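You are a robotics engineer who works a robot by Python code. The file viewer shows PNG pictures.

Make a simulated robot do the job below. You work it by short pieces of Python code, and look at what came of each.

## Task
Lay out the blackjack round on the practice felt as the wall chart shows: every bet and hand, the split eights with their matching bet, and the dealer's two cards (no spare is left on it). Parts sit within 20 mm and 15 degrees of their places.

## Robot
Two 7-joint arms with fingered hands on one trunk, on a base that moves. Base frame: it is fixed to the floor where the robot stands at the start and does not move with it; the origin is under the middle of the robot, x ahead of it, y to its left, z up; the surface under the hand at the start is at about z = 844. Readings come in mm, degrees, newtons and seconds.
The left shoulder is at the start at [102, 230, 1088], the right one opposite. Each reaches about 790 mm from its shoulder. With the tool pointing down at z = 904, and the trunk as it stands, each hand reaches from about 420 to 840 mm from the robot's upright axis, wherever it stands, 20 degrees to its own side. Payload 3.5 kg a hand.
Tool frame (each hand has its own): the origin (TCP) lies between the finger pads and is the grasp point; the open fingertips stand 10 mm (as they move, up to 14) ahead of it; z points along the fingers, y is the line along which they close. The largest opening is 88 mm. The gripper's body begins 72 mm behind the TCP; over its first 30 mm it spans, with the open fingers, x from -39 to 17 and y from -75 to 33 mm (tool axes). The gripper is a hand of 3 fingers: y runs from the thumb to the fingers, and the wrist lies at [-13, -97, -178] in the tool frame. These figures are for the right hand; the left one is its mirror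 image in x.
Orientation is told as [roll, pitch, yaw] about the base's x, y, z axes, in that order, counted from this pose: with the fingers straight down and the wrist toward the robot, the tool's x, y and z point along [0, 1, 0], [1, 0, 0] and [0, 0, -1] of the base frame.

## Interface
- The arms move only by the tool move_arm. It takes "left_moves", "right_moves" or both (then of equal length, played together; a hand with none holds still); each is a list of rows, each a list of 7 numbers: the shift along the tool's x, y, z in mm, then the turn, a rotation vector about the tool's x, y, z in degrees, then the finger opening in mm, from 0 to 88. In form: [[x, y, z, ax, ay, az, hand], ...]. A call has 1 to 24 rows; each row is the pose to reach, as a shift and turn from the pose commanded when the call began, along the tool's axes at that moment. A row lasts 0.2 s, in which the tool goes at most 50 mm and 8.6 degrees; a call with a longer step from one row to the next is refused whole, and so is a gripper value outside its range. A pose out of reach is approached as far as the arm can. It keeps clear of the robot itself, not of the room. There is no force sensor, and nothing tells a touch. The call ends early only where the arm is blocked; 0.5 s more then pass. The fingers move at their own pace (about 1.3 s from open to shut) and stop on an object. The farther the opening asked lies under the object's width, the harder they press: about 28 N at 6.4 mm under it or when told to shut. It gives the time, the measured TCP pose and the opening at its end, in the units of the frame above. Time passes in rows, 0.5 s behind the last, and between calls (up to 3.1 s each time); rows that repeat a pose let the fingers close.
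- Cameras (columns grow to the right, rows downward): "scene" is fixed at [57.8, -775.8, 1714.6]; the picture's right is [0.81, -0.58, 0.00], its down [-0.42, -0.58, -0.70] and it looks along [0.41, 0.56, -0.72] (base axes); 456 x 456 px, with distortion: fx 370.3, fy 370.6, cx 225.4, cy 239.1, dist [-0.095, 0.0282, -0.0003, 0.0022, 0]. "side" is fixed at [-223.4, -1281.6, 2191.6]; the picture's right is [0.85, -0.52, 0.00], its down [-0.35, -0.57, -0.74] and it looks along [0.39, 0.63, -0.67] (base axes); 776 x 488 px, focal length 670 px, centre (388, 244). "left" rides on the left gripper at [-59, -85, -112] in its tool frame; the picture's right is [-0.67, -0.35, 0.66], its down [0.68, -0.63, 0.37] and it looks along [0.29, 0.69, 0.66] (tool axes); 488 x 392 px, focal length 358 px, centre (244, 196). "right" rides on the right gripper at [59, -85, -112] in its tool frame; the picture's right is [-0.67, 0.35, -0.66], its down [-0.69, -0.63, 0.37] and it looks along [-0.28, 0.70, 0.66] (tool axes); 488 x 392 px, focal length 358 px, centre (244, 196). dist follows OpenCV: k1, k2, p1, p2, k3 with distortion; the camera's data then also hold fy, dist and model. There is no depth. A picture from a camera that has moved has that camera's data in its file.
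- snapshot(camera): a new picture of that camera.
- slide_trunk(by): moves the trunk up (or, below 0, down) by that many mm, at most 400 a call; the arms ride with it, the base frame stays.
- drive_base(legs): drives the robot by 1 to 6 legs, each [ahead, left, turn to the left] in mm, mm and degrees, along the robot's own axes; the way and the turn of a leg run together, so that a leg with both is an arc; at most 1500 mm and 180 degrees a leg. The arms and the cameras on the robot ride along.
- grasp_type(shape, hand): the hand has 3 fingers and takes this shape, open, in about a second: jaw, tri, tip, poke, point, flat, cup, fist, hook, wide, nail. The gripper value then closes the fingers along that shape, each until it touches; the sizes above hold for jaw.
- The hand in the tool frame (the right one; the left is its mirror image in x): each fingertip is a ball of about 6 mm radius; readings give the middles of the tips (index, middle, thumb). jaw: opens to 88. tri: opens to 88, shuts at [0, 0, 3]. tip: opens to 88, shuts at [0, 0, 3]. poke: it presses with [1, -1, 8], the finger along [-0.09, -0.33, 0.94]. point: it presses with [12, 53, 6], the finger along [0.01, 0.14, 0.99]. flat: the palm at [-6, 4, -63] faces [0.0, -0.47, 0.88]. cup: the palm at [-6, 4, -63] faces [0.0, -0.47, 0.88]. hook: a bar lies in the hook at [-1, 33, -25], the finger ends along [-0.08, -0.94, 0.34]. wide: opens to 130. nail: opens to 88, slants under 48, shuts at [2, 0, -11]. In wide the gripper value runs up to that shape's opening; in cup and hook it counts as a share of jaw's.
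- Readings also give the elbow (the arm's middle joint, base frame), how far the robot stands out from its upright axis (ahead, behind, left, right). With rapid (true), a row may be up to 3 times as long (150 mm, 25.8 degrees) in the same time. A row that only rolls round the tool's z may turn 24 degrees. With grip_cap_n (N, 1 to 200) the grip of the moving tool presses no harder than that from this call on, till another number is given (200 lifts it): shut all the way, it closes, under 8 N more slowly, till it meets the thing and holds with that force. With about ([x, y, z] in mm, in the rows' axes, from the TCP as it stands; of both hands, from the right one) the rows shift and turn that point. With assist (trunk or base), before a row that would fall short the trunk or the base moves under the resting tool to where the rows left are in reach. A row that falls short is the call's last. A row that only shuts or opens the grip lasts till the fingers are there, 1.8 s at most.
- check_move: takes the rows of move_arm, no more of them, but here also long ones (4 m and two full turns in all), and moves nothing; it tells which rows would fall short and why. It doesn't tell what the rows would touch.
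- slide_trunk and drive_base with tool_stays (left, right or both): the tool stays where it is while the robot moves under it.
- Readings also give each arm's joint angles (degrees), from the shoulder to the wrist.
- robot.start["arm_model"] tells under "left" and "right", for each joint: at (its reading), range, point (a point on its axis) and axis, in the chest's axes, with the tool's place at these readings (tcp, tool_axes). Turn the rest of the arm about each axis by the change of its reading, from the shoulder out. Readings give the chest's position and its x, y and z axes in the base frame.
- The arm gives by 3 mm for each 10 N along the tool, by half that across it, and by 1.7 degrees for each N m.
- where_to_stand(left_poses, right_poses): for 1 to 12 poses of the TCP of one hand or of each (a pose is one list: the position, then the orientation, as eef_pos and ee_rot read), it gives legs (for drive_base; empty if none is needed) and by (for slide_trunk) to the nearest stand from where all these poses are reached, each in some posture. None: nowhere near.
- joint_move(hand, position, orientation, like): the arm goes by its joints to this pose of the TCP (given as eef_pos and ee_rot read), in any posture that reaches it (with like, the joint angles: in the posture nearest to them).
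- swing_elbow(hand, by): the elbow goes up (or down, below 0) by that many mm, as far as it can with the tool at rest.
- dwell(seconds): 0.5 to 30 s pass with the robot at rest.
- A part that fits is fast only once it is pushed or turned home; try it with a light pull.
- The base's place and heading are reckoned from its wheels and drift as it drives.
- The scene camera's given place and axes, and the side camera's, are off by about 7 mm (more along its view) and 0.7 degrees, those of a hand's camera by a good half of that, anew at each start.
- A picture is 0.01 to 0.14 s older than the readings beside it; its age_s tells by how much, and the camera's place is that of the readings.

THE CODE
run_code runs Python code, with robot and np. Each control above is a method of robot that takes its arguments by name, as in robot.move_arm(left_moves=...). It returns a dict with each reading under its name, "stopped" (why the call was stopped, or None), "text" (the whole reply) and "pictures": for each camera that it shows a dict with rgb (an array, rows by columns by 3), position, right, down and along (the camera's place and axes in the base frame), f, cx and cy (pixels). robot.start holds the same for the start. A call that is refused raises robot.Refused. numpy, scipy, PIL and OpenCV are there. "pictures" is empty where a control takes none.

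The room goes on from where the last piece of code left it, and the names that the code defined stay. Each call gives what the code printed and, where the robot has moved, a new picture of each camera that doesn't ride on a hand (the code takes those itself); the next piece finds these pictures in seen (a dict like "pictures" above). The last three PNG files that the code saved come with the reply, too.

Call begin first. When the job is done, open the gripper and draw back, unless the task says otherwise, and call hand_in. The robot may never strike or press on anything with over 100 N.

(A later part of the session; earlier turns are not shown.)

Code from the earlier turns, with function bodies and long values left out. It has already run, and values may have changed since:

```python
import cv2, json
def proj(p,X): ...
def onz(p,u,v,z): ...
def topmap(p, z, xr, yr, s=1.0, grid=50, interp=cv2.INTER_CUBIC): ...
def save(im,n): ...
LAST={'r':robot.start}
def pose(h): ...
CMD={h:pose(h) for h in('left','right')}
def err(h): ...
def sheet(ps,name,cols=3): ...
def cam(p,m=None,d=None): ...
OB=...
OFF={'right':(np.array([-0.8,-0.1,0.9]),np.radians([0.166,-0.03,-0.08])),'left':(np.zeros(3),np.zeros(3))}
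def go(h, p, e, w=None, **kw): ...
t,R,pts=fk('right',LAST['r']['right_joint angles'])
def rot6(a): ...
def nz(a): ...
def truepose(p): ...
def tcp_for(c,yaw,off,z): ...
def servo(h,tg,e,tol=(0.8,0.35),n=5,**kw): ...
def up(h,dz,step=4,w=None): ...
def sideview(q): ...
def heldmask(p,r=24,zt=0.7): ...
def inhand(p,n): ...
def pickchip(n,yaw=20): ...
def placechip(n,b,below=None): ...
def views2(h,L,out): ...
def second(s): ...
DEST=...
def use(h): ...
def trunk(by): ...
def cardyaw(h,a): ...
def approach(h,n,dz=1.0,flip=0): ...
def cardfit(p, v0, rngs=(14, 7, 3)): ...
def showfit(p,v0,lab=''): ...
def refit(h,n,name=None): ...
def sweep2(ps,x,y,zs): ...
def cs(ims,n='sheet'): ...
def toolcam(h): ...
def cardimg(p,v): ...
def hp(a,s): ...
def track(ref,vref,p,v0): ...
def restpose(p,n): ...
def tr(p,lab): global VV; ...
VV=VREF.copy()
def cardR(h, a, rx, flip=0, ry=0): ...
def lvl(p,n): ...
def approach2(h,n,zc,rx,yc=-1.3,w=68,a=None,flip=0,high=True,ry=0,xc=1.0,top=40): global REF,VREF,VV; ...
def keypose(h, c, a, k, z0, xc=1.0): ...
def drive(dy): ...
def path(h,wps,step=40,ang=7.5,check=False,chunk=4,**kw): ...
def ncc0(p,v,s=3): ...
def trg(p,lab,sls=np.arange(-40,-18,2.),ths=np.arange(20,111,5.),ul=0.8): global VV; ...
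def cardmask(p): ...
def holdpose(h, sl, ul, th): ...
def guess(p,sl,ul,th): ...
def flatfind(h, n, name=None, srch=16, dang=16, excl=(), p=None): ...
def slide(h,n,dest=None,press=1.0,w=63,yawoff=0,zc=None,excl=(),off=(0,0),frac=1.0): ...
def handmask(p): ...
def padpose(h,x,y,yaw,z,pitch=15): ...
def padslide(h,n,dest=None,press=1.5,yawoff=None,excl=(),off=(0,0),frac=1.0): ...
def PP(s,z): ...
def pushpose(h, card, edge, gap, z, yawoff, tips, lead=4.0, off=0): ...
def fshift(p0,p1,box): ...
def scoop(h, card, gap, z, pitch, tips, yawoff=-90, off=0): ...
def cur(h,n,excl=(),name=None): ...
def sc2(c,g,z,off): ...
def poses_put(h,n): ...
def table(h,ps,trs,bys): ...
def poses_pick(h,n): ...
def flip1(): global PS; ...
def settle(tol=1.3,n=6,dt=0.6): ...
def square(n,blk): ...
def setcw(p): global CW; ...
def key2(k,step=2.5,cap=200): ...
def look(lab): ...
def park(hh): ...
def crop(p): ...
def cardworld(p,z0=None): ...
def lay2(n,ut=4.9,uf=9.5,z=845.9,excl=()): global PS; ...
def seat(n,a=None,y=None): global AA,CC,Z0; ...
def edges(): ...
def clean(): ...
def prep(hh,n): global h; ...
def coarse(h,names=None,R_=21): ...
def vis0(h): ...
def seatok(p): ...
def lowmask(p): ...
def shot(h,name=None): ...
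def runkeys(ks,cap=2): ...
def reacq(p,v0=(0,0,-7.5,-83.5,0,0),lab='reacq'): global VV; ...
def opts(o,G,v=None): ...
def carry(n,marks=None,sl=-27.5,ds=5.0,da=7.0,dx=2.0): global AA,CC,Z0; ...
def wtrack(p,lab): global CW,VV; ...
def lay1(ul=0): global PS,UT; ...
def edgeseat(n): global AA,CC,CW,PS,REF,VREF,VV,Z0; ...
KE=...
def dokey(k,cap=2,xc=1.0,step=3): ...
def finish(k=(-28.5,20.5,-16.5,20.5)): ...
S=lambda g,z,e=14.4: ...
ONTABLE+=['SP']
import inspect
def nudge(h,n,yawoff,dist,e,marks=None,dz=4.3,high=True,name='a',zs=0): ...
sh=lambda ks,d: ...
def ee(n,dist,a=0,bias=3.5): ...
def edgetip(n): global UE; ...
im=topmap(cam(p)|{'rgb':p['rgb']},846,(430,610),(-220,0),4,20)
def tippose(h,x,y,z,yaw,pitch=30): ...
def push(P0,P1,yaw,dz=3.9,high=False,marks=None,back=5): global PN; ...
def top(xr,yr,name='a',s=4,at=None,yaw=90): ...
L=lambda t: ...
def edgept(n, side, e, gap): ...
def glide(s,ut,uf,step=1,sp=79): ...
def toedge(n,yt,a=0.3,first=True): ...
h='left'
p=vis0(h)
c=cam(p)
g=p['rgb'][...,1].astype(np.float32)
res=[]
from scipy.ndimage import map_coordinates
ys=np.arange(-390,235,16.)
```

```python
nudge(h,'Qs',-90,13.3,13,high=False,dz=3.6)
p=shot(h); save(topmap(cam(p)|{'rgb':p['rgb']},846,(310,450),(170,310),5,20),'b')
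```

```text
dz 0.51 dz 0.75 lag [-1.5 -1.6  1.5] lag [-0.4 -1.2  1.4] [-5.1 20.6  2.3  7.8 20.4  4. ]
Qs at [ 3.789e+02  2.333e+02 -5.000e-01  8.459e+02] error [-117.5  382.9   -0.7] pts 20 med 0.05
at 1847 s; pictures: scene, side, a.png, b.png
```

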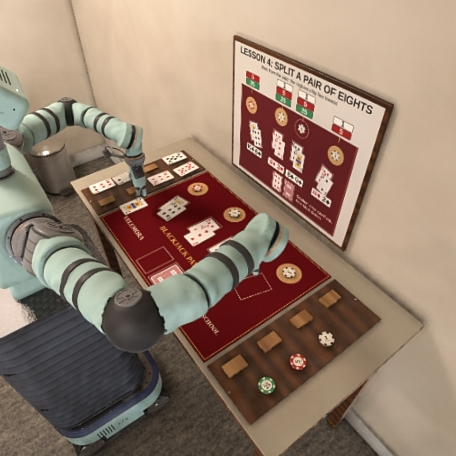

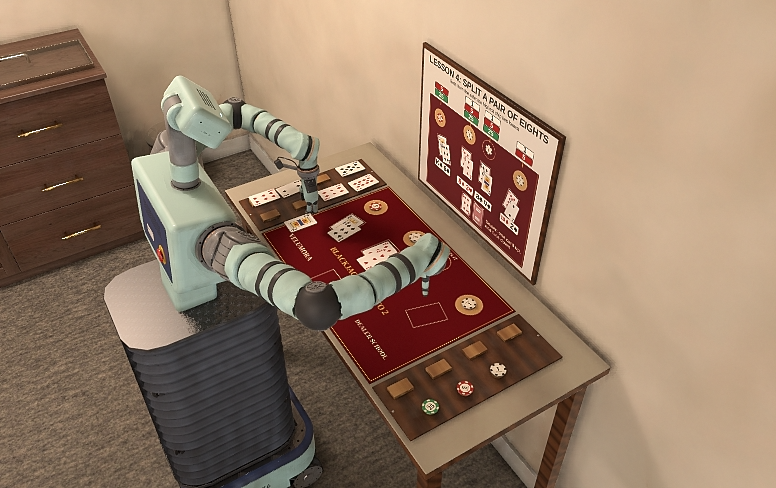

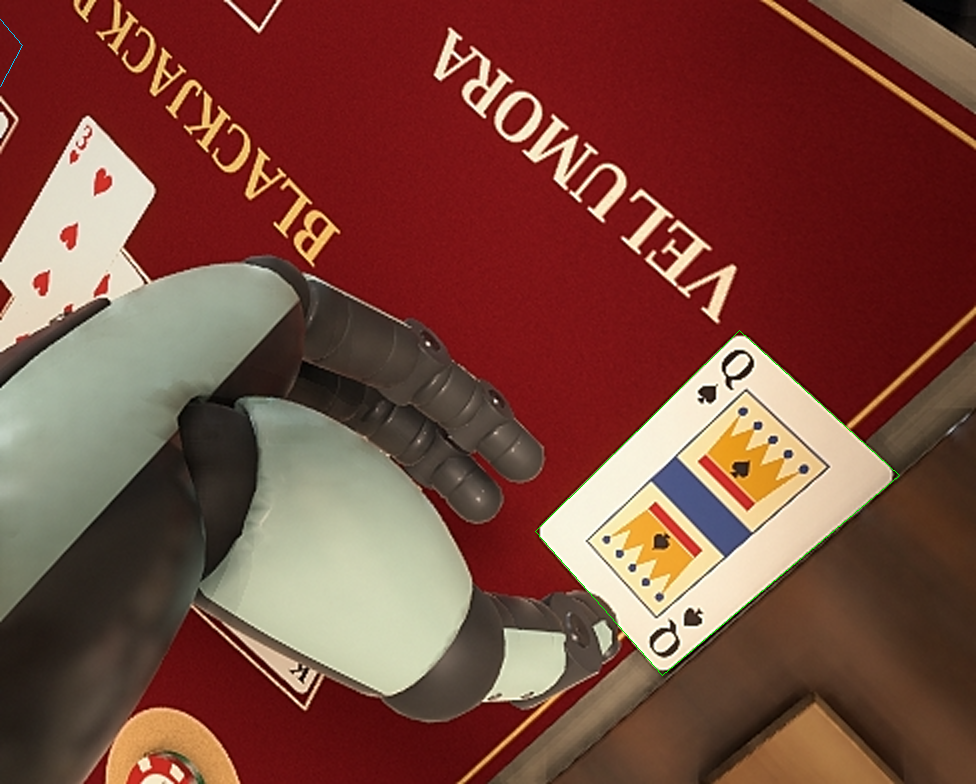

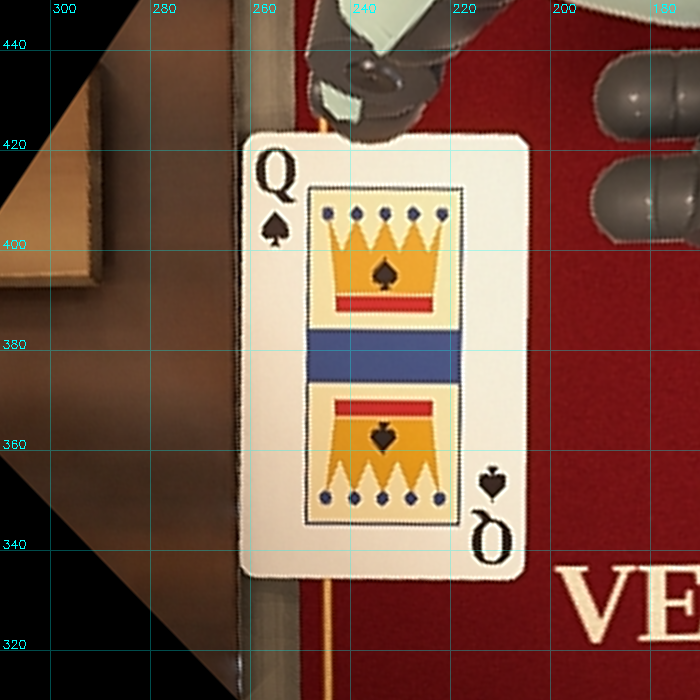

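```python
edgetip('Qs'); print(err(h),LAST['r']['left_elbow'])
```

```text
vis [378.   224.35 878.24] [ -0.11   0.13 -90.56] read [376.8 229.  878.6] n 40 med 0.11 sd [0.13 0.13 0.35] w 48.4
vis [378.13 224.59 861.39] [-7.000e-02  1.600e-01 -9.056e+01] read [375.8 228.  861.4] n 30 med 0.15 sd [0.1  0.16 0.33] w 48.4
vis [377.35 225.25 859.05] [-8.000e-02  1.300e-01 -9.053e+01] read [376.  230.3 858.9] n 29 med 0.14 sd [0.09 0.16 0.33] w 48.4
[ 1.450e+00 -7.990e+00  1.317e+01 -1.300e-01  8.000e-02 -1.000e-02] [ 1.44 -7.89 13.12  0.26  0.17  0.17]
lag [-0.3  1.1  0. ] [126.5, -464.3, 1251.3]
8.5 ncc 1.0 w 48.4 / 50.0  low [-28.3   0.2] high [28.9  0.1] tilt -0.1 along 0.1 yaw -0.5 th [-22.8   9.6] f [39.7  9.3] [39.3  7.6]
7.5 ncc 1.0 w 48.4 / 50.0  low [-28.5  -0.1] high [28.7 -0.3] tilt -0.2 along -0.4 yaw -0.5 th [-22.8   8.6] f [39.7  9.3] [39.3  7.6]
6.6 ncc 1.0 w 48.4 / 50.0  low [-28.7  -0.3] high [28.5 -0.3] tilt -0.0 along -0.5 yaw -0.5 th [-22.8   7.7] f [39.7  9.3] [39.3  7.6]
5.8 ncc 1.0 w 48.4 / 50.0  low [-28.1  -0.1] high [29.1 -0.1] tilt -0.0 along 0.1 yaw -0.5 th [-22.8   6.9] f [39.6  9.3] [39.3  7.6]
5.0 ncc 1.0 w 48.4 / 50.0  low [-28.9  -0.9] high [28.1  4.3] tilt 5.2 along 0.3 yaw -0.4 th [-22.4   6.1] f [40.   9.3] [39.7  7.6]
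4.3 ncc 0.99 w 48.4 / 50.0  low [-28.9  -1.8] high [27.5  7.5] tilt 9.4 along 0.1 yaw -0.3 th [-22.4   5.4] f [40.   9.3] [39.7  7.6]
3.7 ncc 0.97 w 48.4 / 50.0  low [-28.5  -2.9] high [26.5 12.9] tilt 16.0 along -0.1 yaw -0.2 th [-22.4   4.8] f [40.   9.3] [39.7  7.6]
3.7 (np.float64(-2.9206494085262875), np.float64(16.005860197167753))
(array([-1.1, -0.7,  0.8]), array([0.  , 0.02, 0.17])) [183.7, 541.6, 1050.0]
at 1856 s; pictures: scene, side, sheet.png
```

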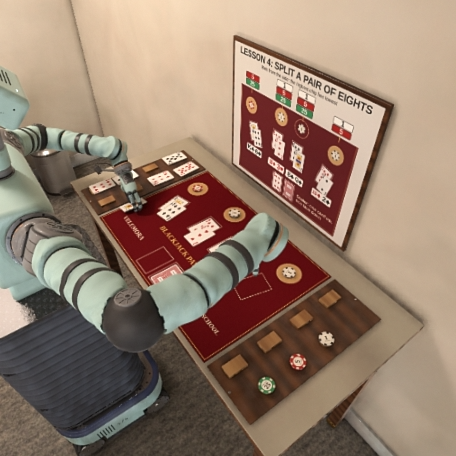

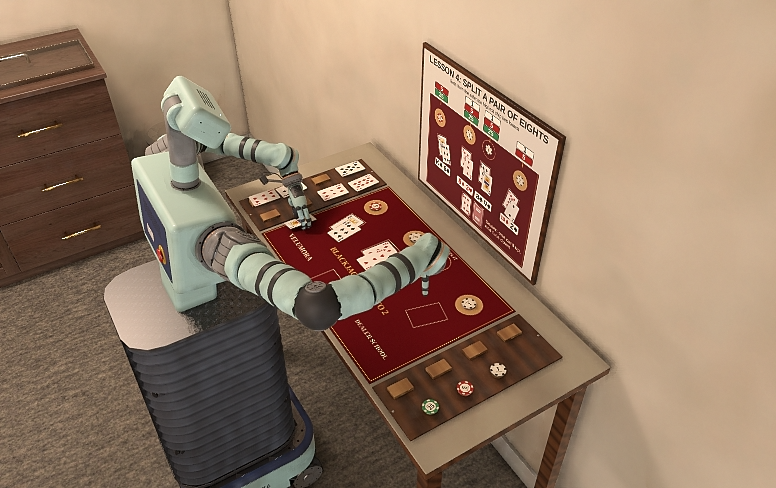

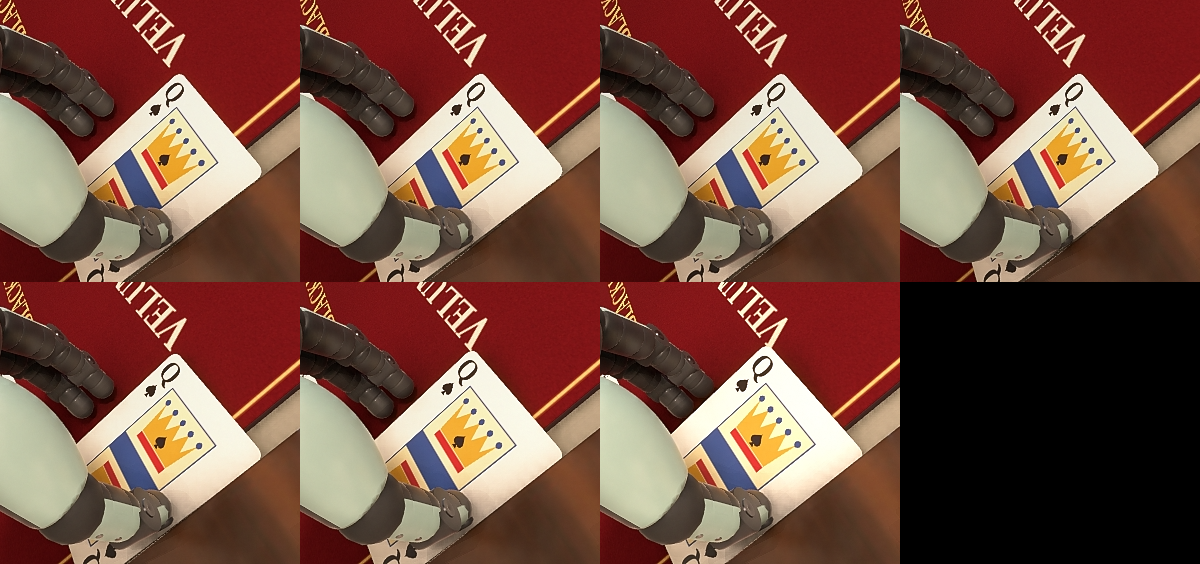

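```python
PS=[]; d=-1.0
ok=runkeys(sh(KE[:6],d)); print(ok)
if ok: ok=runkeys(sh(KE[6:],d)) and finish((-29.5,17+d,-17.5,17+d)); print(ok)
sheet([crop(q) for q in PS],'sheet',5); print(LAST['r']['left_elbow'])
```

```text
lag [-1.   0.6  1.1] (-22.6, 3.3, 36, 7.5) ncc 0.98 w 47.2 / 46.8  low [-28.5  -2.9] high [27.1 10.7] tilt 13.7 along -0.1 yaw -0.2 th [-24.1   4.3] f [37.3  7.2] [37.   6.4]
lag [-0.6 -0.3  1.4] (-22.6, 3.3, 32.6, 7.5) ncc 0.97 w 43.8 / 43.4  low [-28.1  -3.7] high [25.9 15.2] tilt 19.3 along 0.0 yaw -0.2 th [-22.5   4.3] f [33.   7.6] [33.4  6.7]
lag [-1.7 -0.2  0.2] (-22.6, 3.4000000000000004, 29.3, 7.5) ncc 0.97 w 39.5 / 40.1  low [-28.1  -3.6] high [25.7 15.8] tilt 19.8 along 0.2 yaw -0.1 th [-21.7   3.9] f [29.   5.7] [29.4  7.2]
lag [-1.1 -0.2  0.4] (-25, 7.0, 26.9, 8.0) ncc 0.93 w 40.0 / 40.1  low [-29.9  -4.2] high [24.  15.1] tilt 19.7 along 0.3 yaw 0.9 th [-26.3   7.4] f [26.6  6.2] [27.1  7.7]
lag [-1.   0.8  1.5] (-29.5, 8.4, 22.9, 11.5) ncc 0.92 w 40.0 / 40.1  low [-29.3  -4.8] high [20.9 22.5] tilt 28.6 along 0.1 yaw 1.2 th [-30.5   8.7] f [22.4  9.7] [22.8 11.2]
lag [-1.8 -0.3  0.9] (-32, 8.4, 17.3, 14.0) ncc 0.95 w 40.0 / 40.1  low [-23.8  -9.5] high [11.5 35.5] tilt 51.9 along 0.0 yaw 4.0 th [-34.4   8.5] f [18.3 12.3] [18.6 13.8]
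True
lag [-2.  -0.8  0.2] (-32, 8.4, 12.5, 14.5) ncc 0.96 w 33.1 / 32.9  low [-25.7  -7.5] high [ 5.5 40.4] tilt 56.8 along 0.4 yaw 4.4 th [-32.9   7.9] f [12.5 12.6] [13.2 14.8]
lag [-0.5 -0.8 -0.1] (-31.5, 8.7, 6.5, 16.0) ncc 0.95 w 27.2 / 26.7  low [-26.8  -5.9] high [-0.6 44.9] tilt 62.8 along 0.1 yaw 6.1 th [-31.4   7.7] f [ 5.9 15.3] [ 7.4 16.1]
lag [-1.8 -0.4  0.5] (-31, 10.0, 1, 17.0) ncc 0.94 w 21.6 / 20.8  low [-26.1  -5.5] high [-5.1 47.7] tilt 68.4 along 0.4 yaw 4.1 th [-30.7   9.5] f [ 2.4 17.1] [ 1.5 16.6]
lag [-0.8 -0.2 -0.2] (-31, 12.0, -5, 17.0) ncc 0.93 w 15.5 / 14.5  low [-26.7  -5. ] high [-8.8 49.3] tilt 71.8 along -0.2 yaw 3.3 th [-30.6  12.4] f [-4.5 16.5] [-4.1 16.9]
lag [-1.6  0.7  0.9] (-30.5, 14.0, -11, 17.0) ncc 0.93 w 8.2 / 7.7  low [-26.6  -4.4] high [-11.9  50.8] tilt 75.1 along 0.2 yaw 1.6 th [-30.1  14. ] f [-10.5  16.1] [-9.8 16.7]
reacq [  1.6  -1.   -6.2 -83.1  -0.   -1.5] 0.96
True
[178.9, 559.7, 1085.0]
at 1868 s; pictures: scene, side, sheet.png
```

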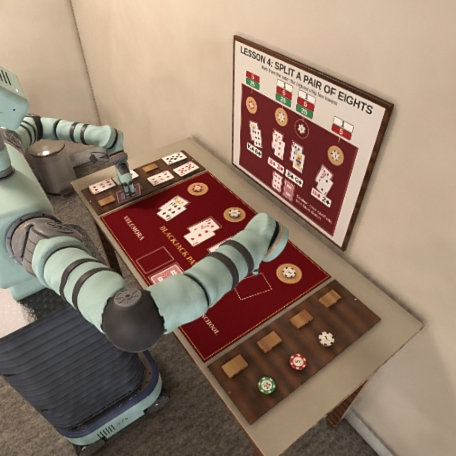

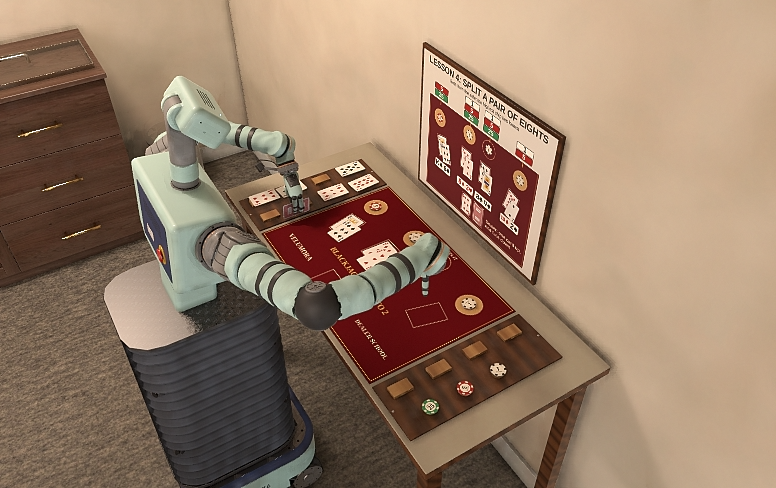

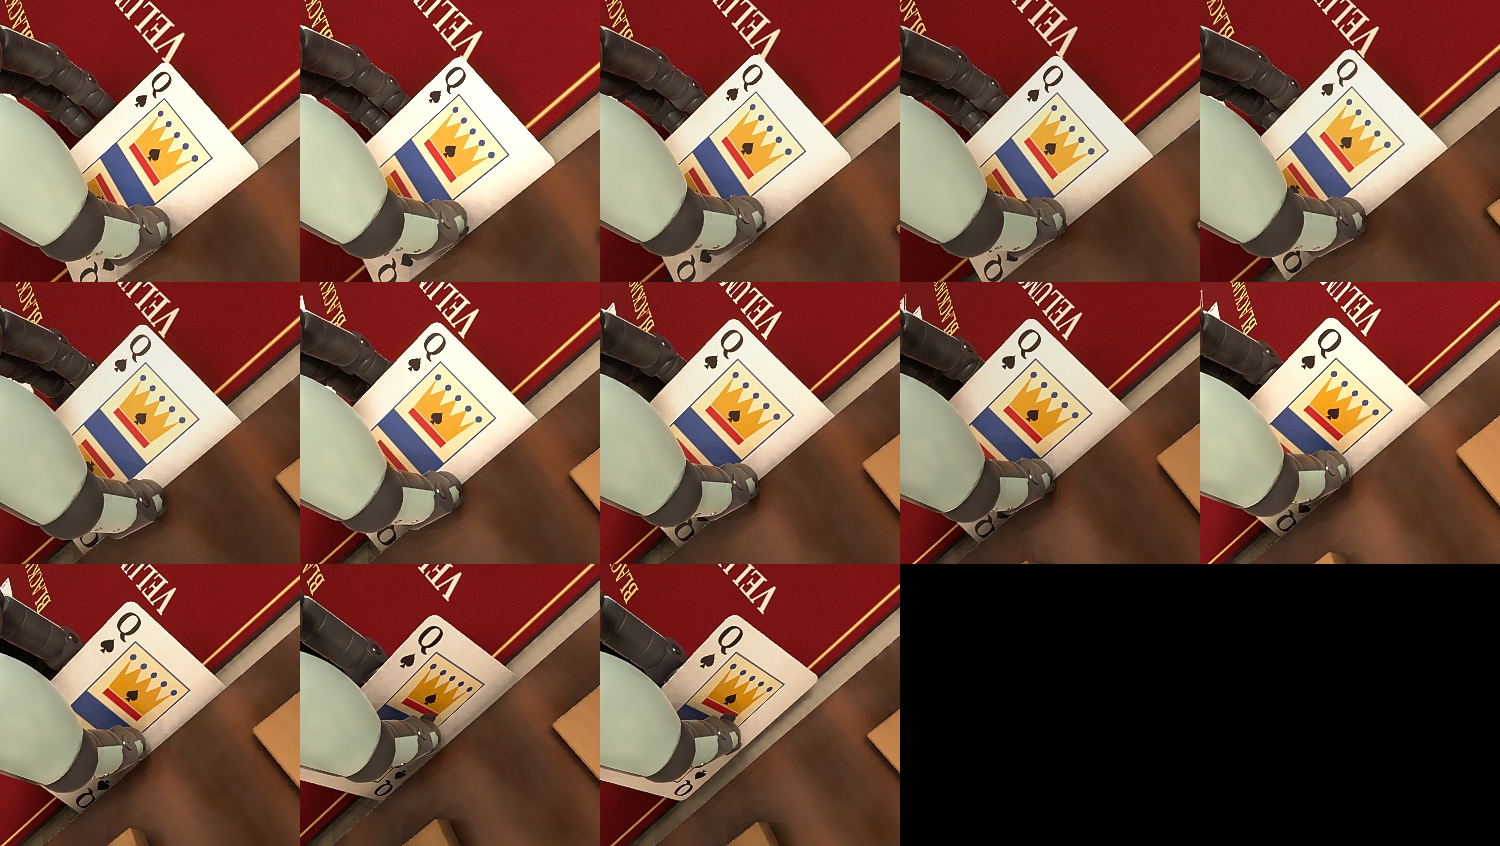

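```python
up(h,95,20)
go(h,[450,100,1000],CMD[h][1],step=35)
drive(-200); trunk(-30)
print(pose('left')[0],pose('right')[0],LAST['r']['left_elbow'],LAST['r']['right_elbow'])
p=shot(h); reacq(p,VV)
DEST['tmp']=(496.4,-173.5,0.2)
OFF['left']=(np.array([-4,-6.,0]),np.array([0,0,-.012]))
p=carry('tmp',ds=6,da=6,dx=1.5)
```

```text
[1.9, -145.6, 1.2] [517.0, 230.0, 450.0, 593.0] chest axes: [[0.9929, 0.0226, -0.1169], [-0.0225, 0.9997, 0.0017], [0.1169, 0.0009, 0.9931]]
chest [20.0, -141.4, 1140.4] elbows [327.2, 256.7, 1106.0] [130.2, -667.0, 1213.1]
[449.1 -95.  971.4] [ 473.8 -541.1 1008.6] [327.2, 256.7, 1106.0] [130.2, -667.0, 1213.1]
reacq [  1.8  -0.4  -6.3 -83.1   1.3  -3.6] 0.95
coarse 1229 -0.5 [-3.  -7.5  0.5] vis [ 496.74 -159.03  946.59] [  0.68   5.03 -87.51] read [ 499.8 -152.7  945.8] n 25 med 0.07 sd [0.83 0.94 1.52] w 0.2
over v [  1.9   -0.33  -6.27 -83.     1.35  -3.54] ncc 0.969 finger edge y,z [  3.1 -34.7] thumb edge [-3.8 22.1] w 0.2 tips [[3.8, 3.2], [3.1, 2.9], [-5.9, 1.7]]
vis [ 494.33 -157.71  871.83] [  0.78   5.04 -86.92] read [ 497.  -149.6  872.2] n 21 med 0.08 sd [0.52 0.95 1.12] w 0.2
low v [ 1.880e+00 -7.000e-02 -5.970e+00 -8.232e+01  1.970e+00 -4.470e+00] ncc 0.959 finger edge y,z [  3.7 -34.3] thumb edge [-3.8 22.4] w 0.2 tips [[3.8, 3.2], [3.1, 2.9], [-4.6, 2.0]]
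  low [-27.8   4.4] high [-15.2  60.2] tilt 77.3 along 0.6 yaw 7.4 th [-26.8  24.7] f [-18.8  22.7] [-18.7  23.3]
[350.7, 179.6, 1059.9]
at 1879 s; pictures: scene, side, a.png
```

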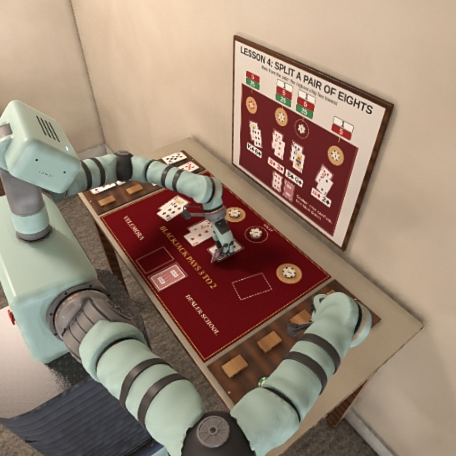

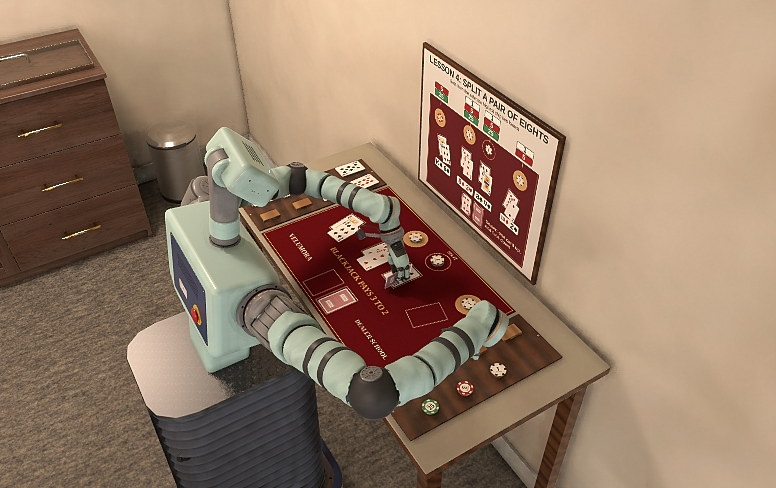

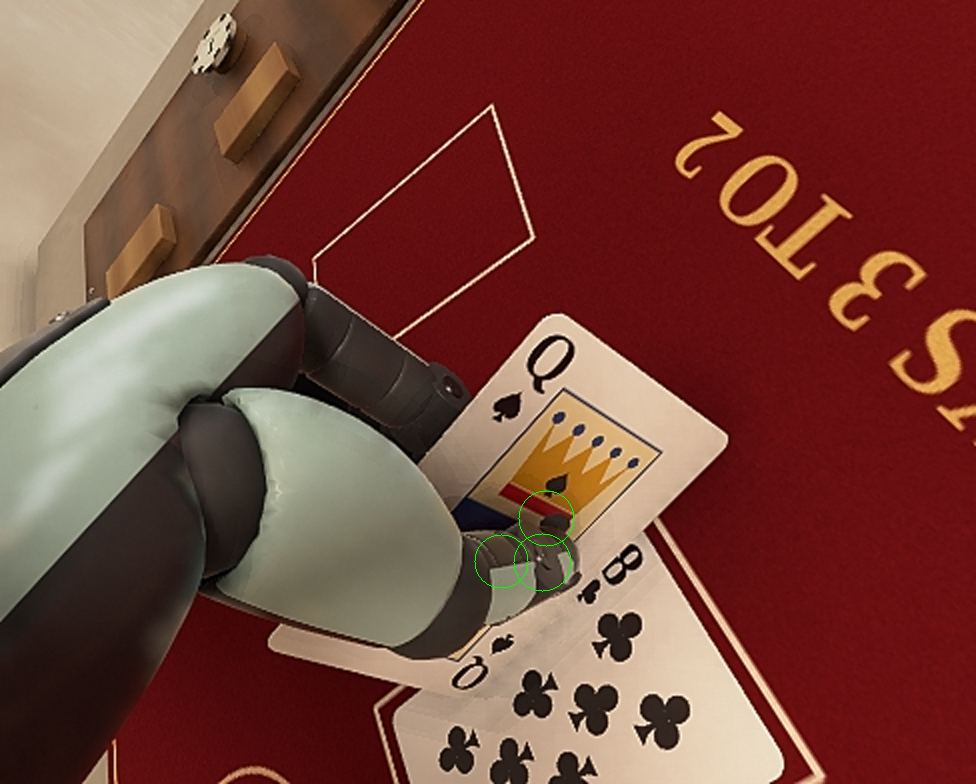

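```python
src=inspect.getsource(lay1).replace("def lay1(ul=0):","def lay1(ul=0,du=6.5):").replace("+6.5,4.8,8.5)","+du,4.3,8.5)")
exec(src)
lay1(ul=.4,du=5.6)
save(cv2.resize(PS[-1]['rgb'],None,fx=2,fy=2,interpolation=cv2.INTER_CUBIC),'a')
```

```text
loose ncc 0.95 w 5.0 / 4  low [-34.7   0. ] high [-4.1 48.3] tilt 57.5 along -0.7 yaw 1.2 th [-28.6  20.7] f [-13.6  18.3] [-11.6  19. ]
(-32, 15, -12.8, 15.5) ncc 0.95 w 8.3 / 7.2  low [-33.6   0.1] high [-5.8 49.8] tilt 60.4 along -0.7 yaw -1.9 th [-32.3  15.5] f [-12.8  15.6] [-12.5  16.1]
(-32.5, 11, -11, 13) ncc 0.96 w 8.3 / 7.2  low [-29.6  -0.5] high [-7.8 52.2] tilt 67.1 along -1.4 yaw -4.5 th [-31.7  11.6] f [-12.2  13. ] [-11.9  13.5]
UT 5.382082801213164
-7 ncc 0.96 w 14.2 / 13.6  low [-27.5  -0.6] high [-6.9 52.5] tilt 68.2 along -1.5 yaw -5.6 th [-31.7   5.9] f [-6.3  9.4] [-6.1  8.4]
-1 ncc 0.96 w 21.3 / 19.5  low [-30.3  -1.3] high [ 0.5 46.4] tilt 56.5 along -2.3 yaw -5.9 th [-33.7   6.1] f [0.6 9.4] [-0.6  9.4]
5 ncc 0.96 w 25.5 / 25.2  low [-30.6  -1.6] high [ 7.2 40.6] tilt 47.6 along -2.3 yaw -4.9 th [-33.8   4.8] f [5.4 9.1] [5.9 9.7]
11 ncc 0.96 w 32.7 / 31.2  low [-32.4  -1.5] high [12.  33.8] tilt 38.1 along -1.7 yaw -3.1 th [-35.1   4.3] f [11.4  9.3] [10.6  9.1]
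lag [ 1.  -0.4  0.3] elbow [335.9, 191.5, 1026.5]
at 1886 s; pictures: scene, side, sheet.png, a.png
```

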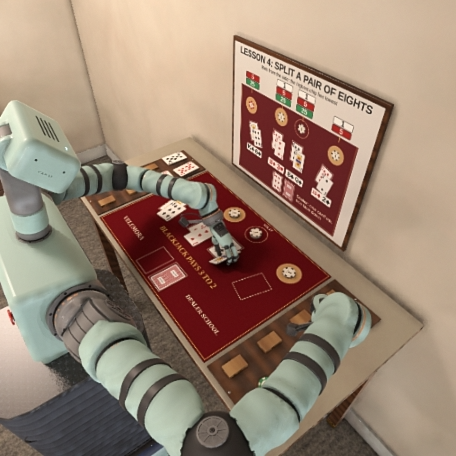

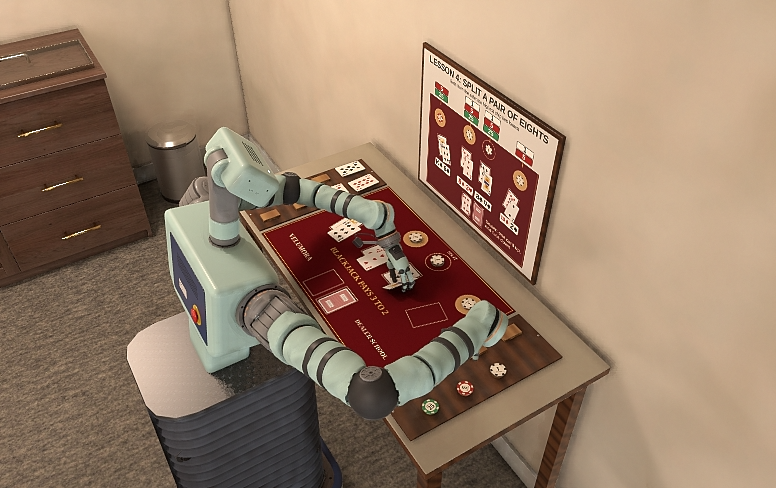

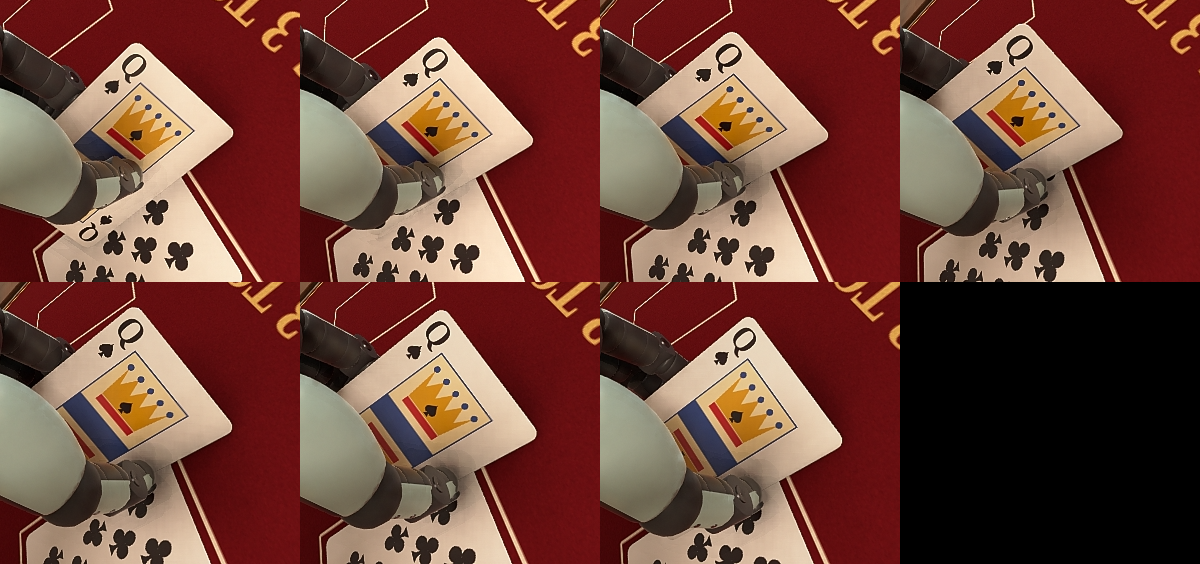

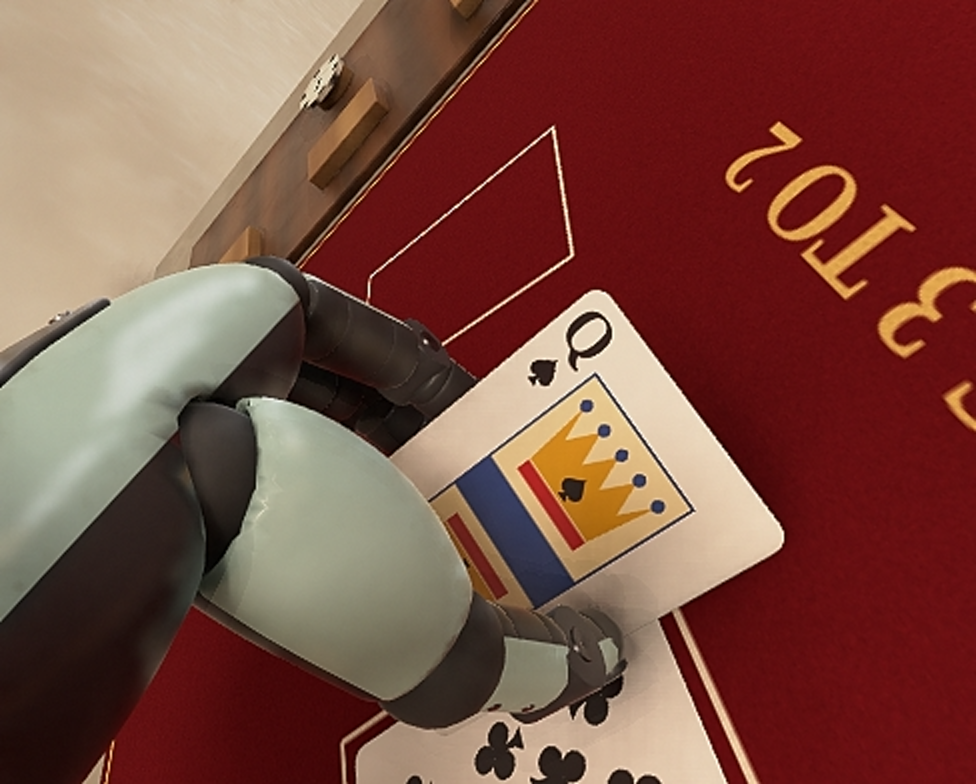

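```python
lay2('tmp',ut=5.7,uf=6.8,z=846.1)
OB['Qs']['v']=OB['tmp']['v'].copy()
```

```text
17 ncc 0.96 w 37.3 / 37.0  low [-32.   -0.8] high [18.3 25.4] tilt 27.2 along -2.1 yaw -2.1 th [-33.1   5.7] f [17.1  5.8] [16.8  6.4]
23 ncc 0.96 w 42.0 / 43.0  low [-32.7  -0.3] high [21.8 16.5] tilt 17.1 along -0.7 yaw 1.3 th [-31.7   6.5] f [22.2  6. ] [23.3  6.3]
29 ncc 0.97 w 49.8 / 49.0  low [-36.1  -0.5] high [20.9 -0.6] tilt -0.1 along 3.4 yaw 10.1 th [-33.7   6.5] f [29.6  6.1] [28.6  6.1]
35 ncc 0.97 w 53.9 / 55.0  low [-35.6  -0.2] high [21.5 -0.4] tilt -0.2 along 3.7 yaw 9.3 th [-32.1   6.5] f [35.3  4.8] [35.  7.]
40 ncc 0.96 w 59.7 / 60.0  low [-35.8  -0.1] high [21.3 -0.4] tilt -0.3 along 4.0 yaw 9.4 th [-32.7   6.9] f [41.   5.6] [39.9  5.4]
tracker [ 501.1 -171.9    9.4  846.1]
tmp at [ 499.7 -171.2    9.8  846.1] error [3.3 2.3 9.6] pts 12 med 0.06
at 1893 s; pictures: scene, side, a.png, sheet.png
```

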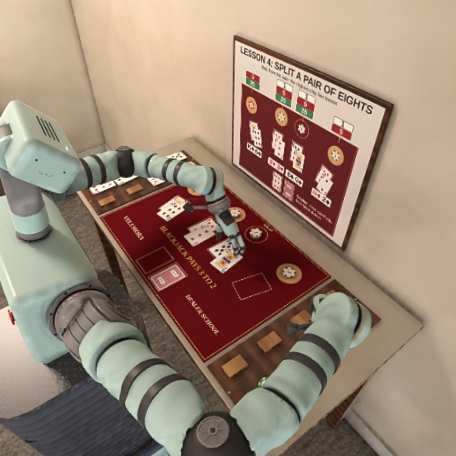

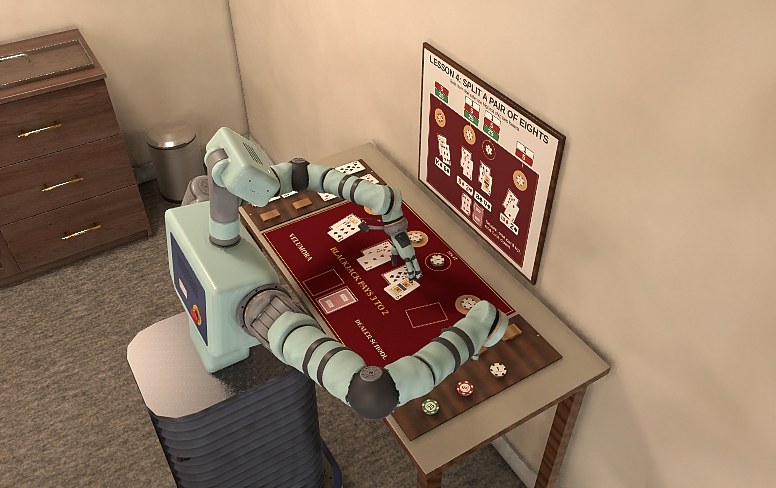

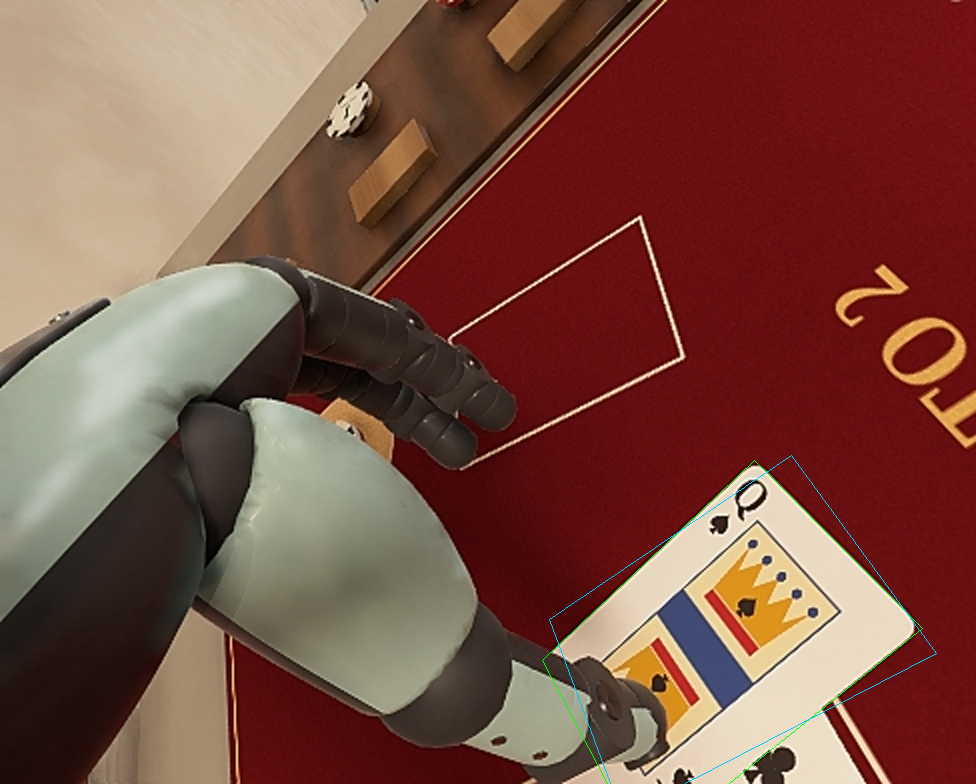

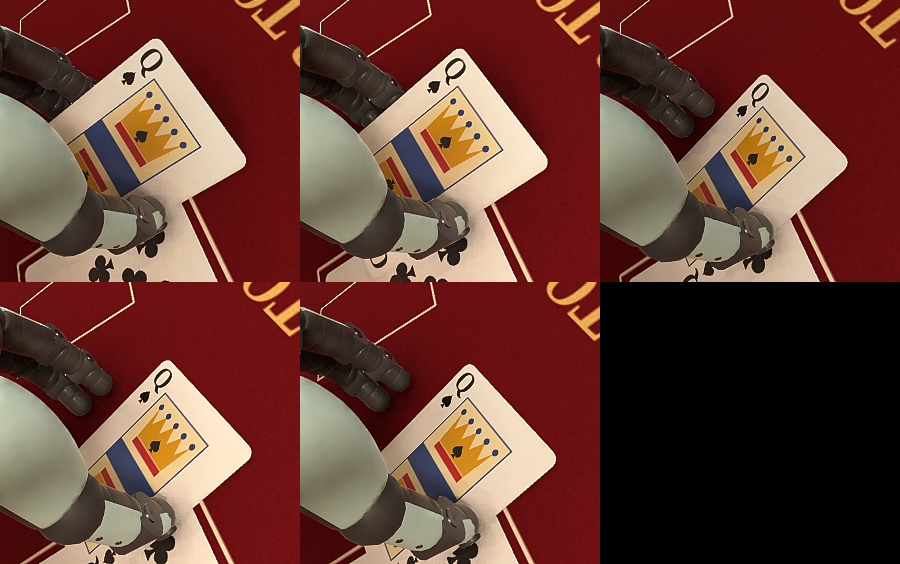

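```python
P0=edgept('Qs',-1,-18,8); a=np.radians(OB['Qs']['v'][2]/2); P1=P0+np.array([-np.sin(a),np.cos(a)])*(6.4+10); print(P0,P1)
push(P0,P1,-85,dz=3.5,back=3,high=True)
p=top((430,610),(-240,-60),at=(560,-140),yaw=85)
```

```text
[ 488.23473532 -210.31917767] [ 486.83014602 -193.97943689]
dz 0.36 dz -0.03 dz -0.29 lag [ 1.1 -0.7 -0.3] lag [-0.  -1.9 -0.3] [-5.5 21.1  3.4  9.4 21.3  4.4]
vis [ 562.29 -140.25  938.67] [ -0.27  30.38 -85.36] read [ 562.9 -132.5  939.4] n 39 med 0.1 sd [0.48 0.32 0.34] w 30.9
at 1904 s; pictures: scene, side, a.png
```

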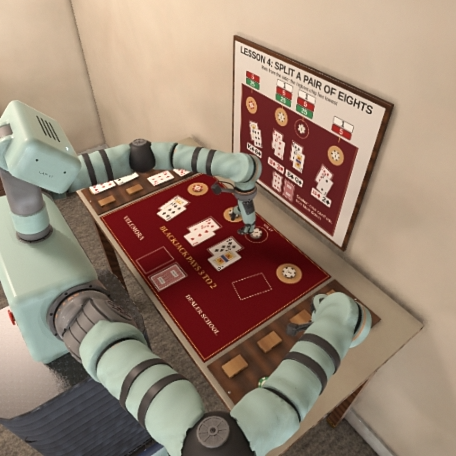

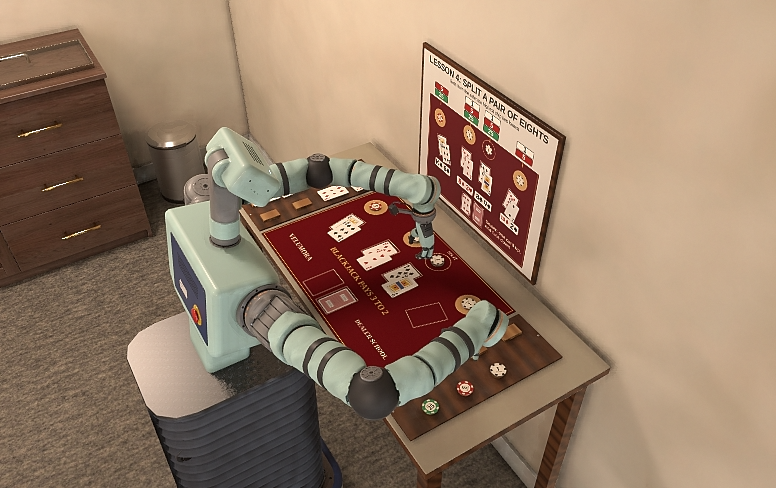

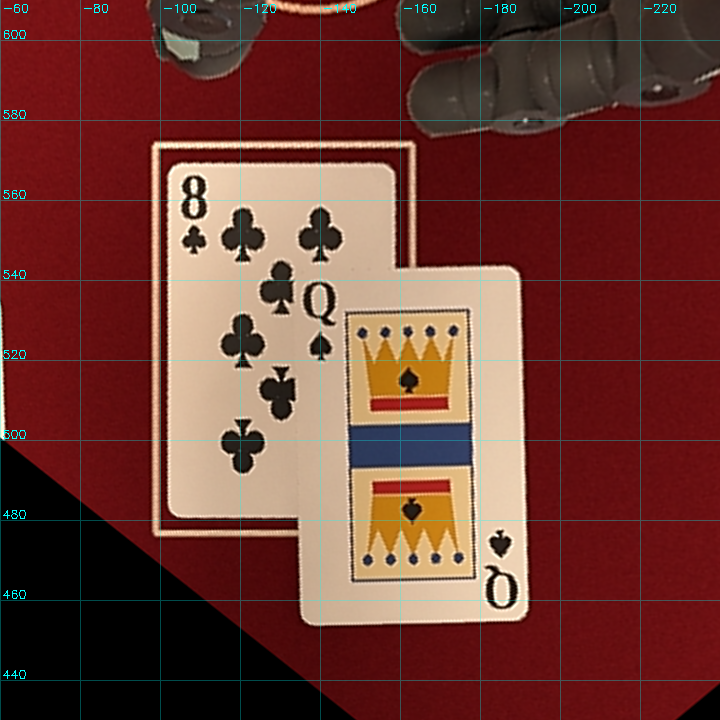

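```python
OB['Qs']['v']=np.array([498.7,-162.5,1.5,846.2])
P0=edgept('Qs',-1,-4,8); P1=P0+np.array([0,1])*(6.4+12.5); print(P0,P1)
push(P0,P1,-90,dz=3.5,back=3)
p=top((430,610),(-240,-60),at=(560,-140),yaw=85)
```

```text
[ 495.65944701 -199.19216589] [ 495.65944701 -180.29216589]
dz -1.38 dz -1.57 lag [ 0.2 -0.9 -1.9] lag [ 0.7 -0.2  0.9] [-5.7 21.2  4.3  9.4 21.3  4.4]
vis [ 560.93 -140.88  940.46] [ -0.19  30.18 -85.34] read [ 561.4 -133.8  940.5] n 38 med 0.14 sd [0.45 0.33 0.35] w 29.9
at 1915 s; pictures: scene, side, a.png
```

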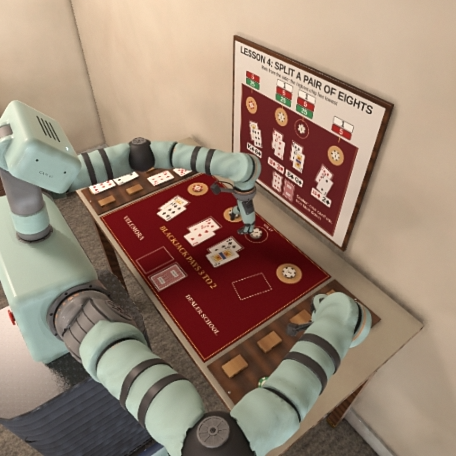

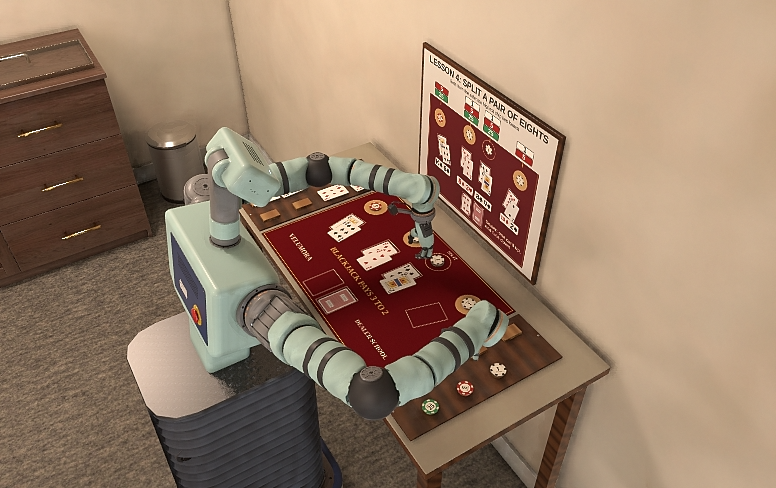

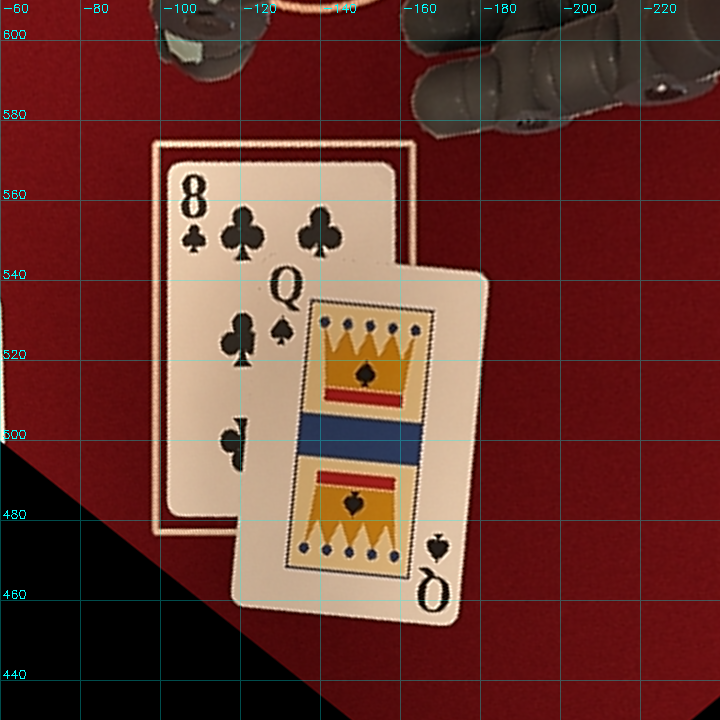

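```python
OB['Qs']['v']=np.array([500.3,-149.7,-5.2,846.2])
P0=edgept('Qs',-1,26,8); P1=P0+np.array([0.05,1])*(6.4+3.5); print(P0,P1)
push(P0,P1,-90,dz=3.5,back=3)
p=top((430,610),(-240,-60),at=(560,-140),yaw=85)
```

```text
[ 522.87584193 -188.50581607] [ 523.37084193 -178.60581607]
dz -0.36 dz -0.11 lag [ 1.  -1.9  0.9] lag [ 0.4 -1.4  0.1] [-3.8 20.4  3.4  9.4 21.3  4.4]
vis [ 561.55 -139.56  939.97] [ 7.000e-02  2.972e+01 -8.547e+01] read [ 561.8 -131.5  941. ] n 38 med 0.18 sd [0.45 0.33 0.36] w 30.1
at 1923 s; pictures: scene, side, a.png
```

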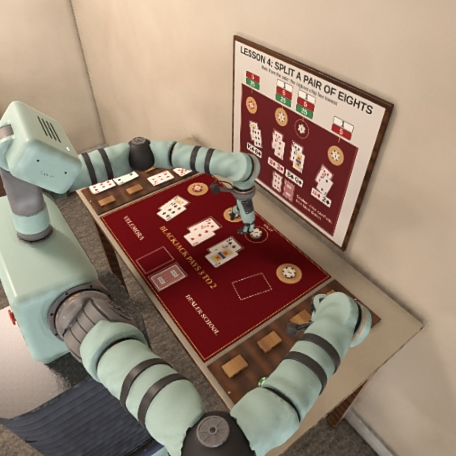

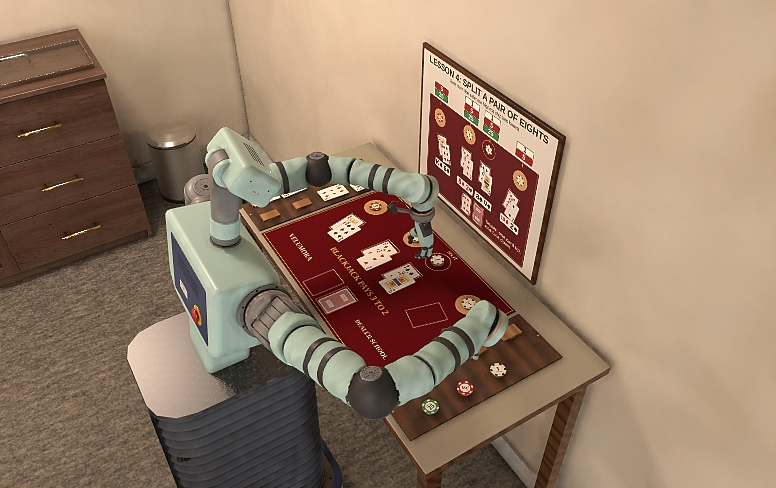

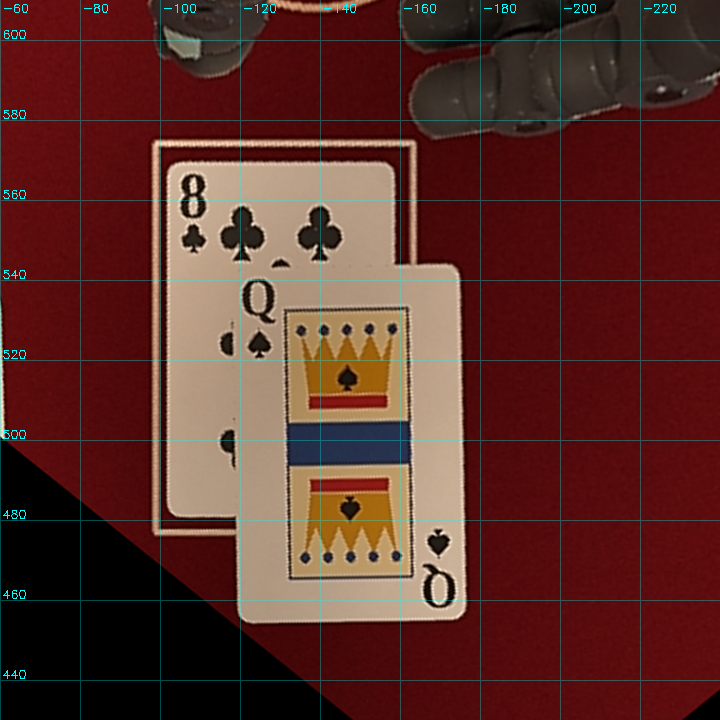

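```python
OB['Qs']['v']=np.array([499.3,-147.3,1.0,846.3]); ONTABLE.append('Qs')
go(h,[520,-50,1010],[0,0,-85],68,step=35); park('right')
drive(345); trunk(-30)
table('left',poses_pick('left','10d'),(20,30,40),(150,200,250))
print(pose('left')[0],pose('right')[0])
```

```text
parked [ 468.6 -544.7 1041.6] [124.7, -663.1, 1228.6]
[-3.2, 199.6, 1.7] [577.0, 231.0, 467.0, 592.0] chest axes: [[0.9883, 0.0229, -0.1505], [-0.023, 0.9997, 0.0007], [0.1505, 0.0028, 0.9886]]
chest [22.8, 202.0, 1111.5] elbows [321.8, 609.4, 1090.0] [113.5, -307.9, 1221.0]
  tr 20    150:   0/q4  48- 52/e1033 |   200:   0/q4  50- 53/e1039 |   250:   0/q4  47- 52/e1045 |
  tr 30    150:   0/q4  44- 49/e1038 |   200:   0/q4  47- 50/e1044 |   250:   0/q4  43- 48/e1047 |
  tr 40    150:   0/q4  40- 46/e1044 |   200:   0/q4  43- 46/e1046 |   250:   0/q4  39- 44/e1045 |
[510.7 302.9 982.7] [ 459.4 -201.2 1009.1]
at 1929 s; pictures: scene, side
```

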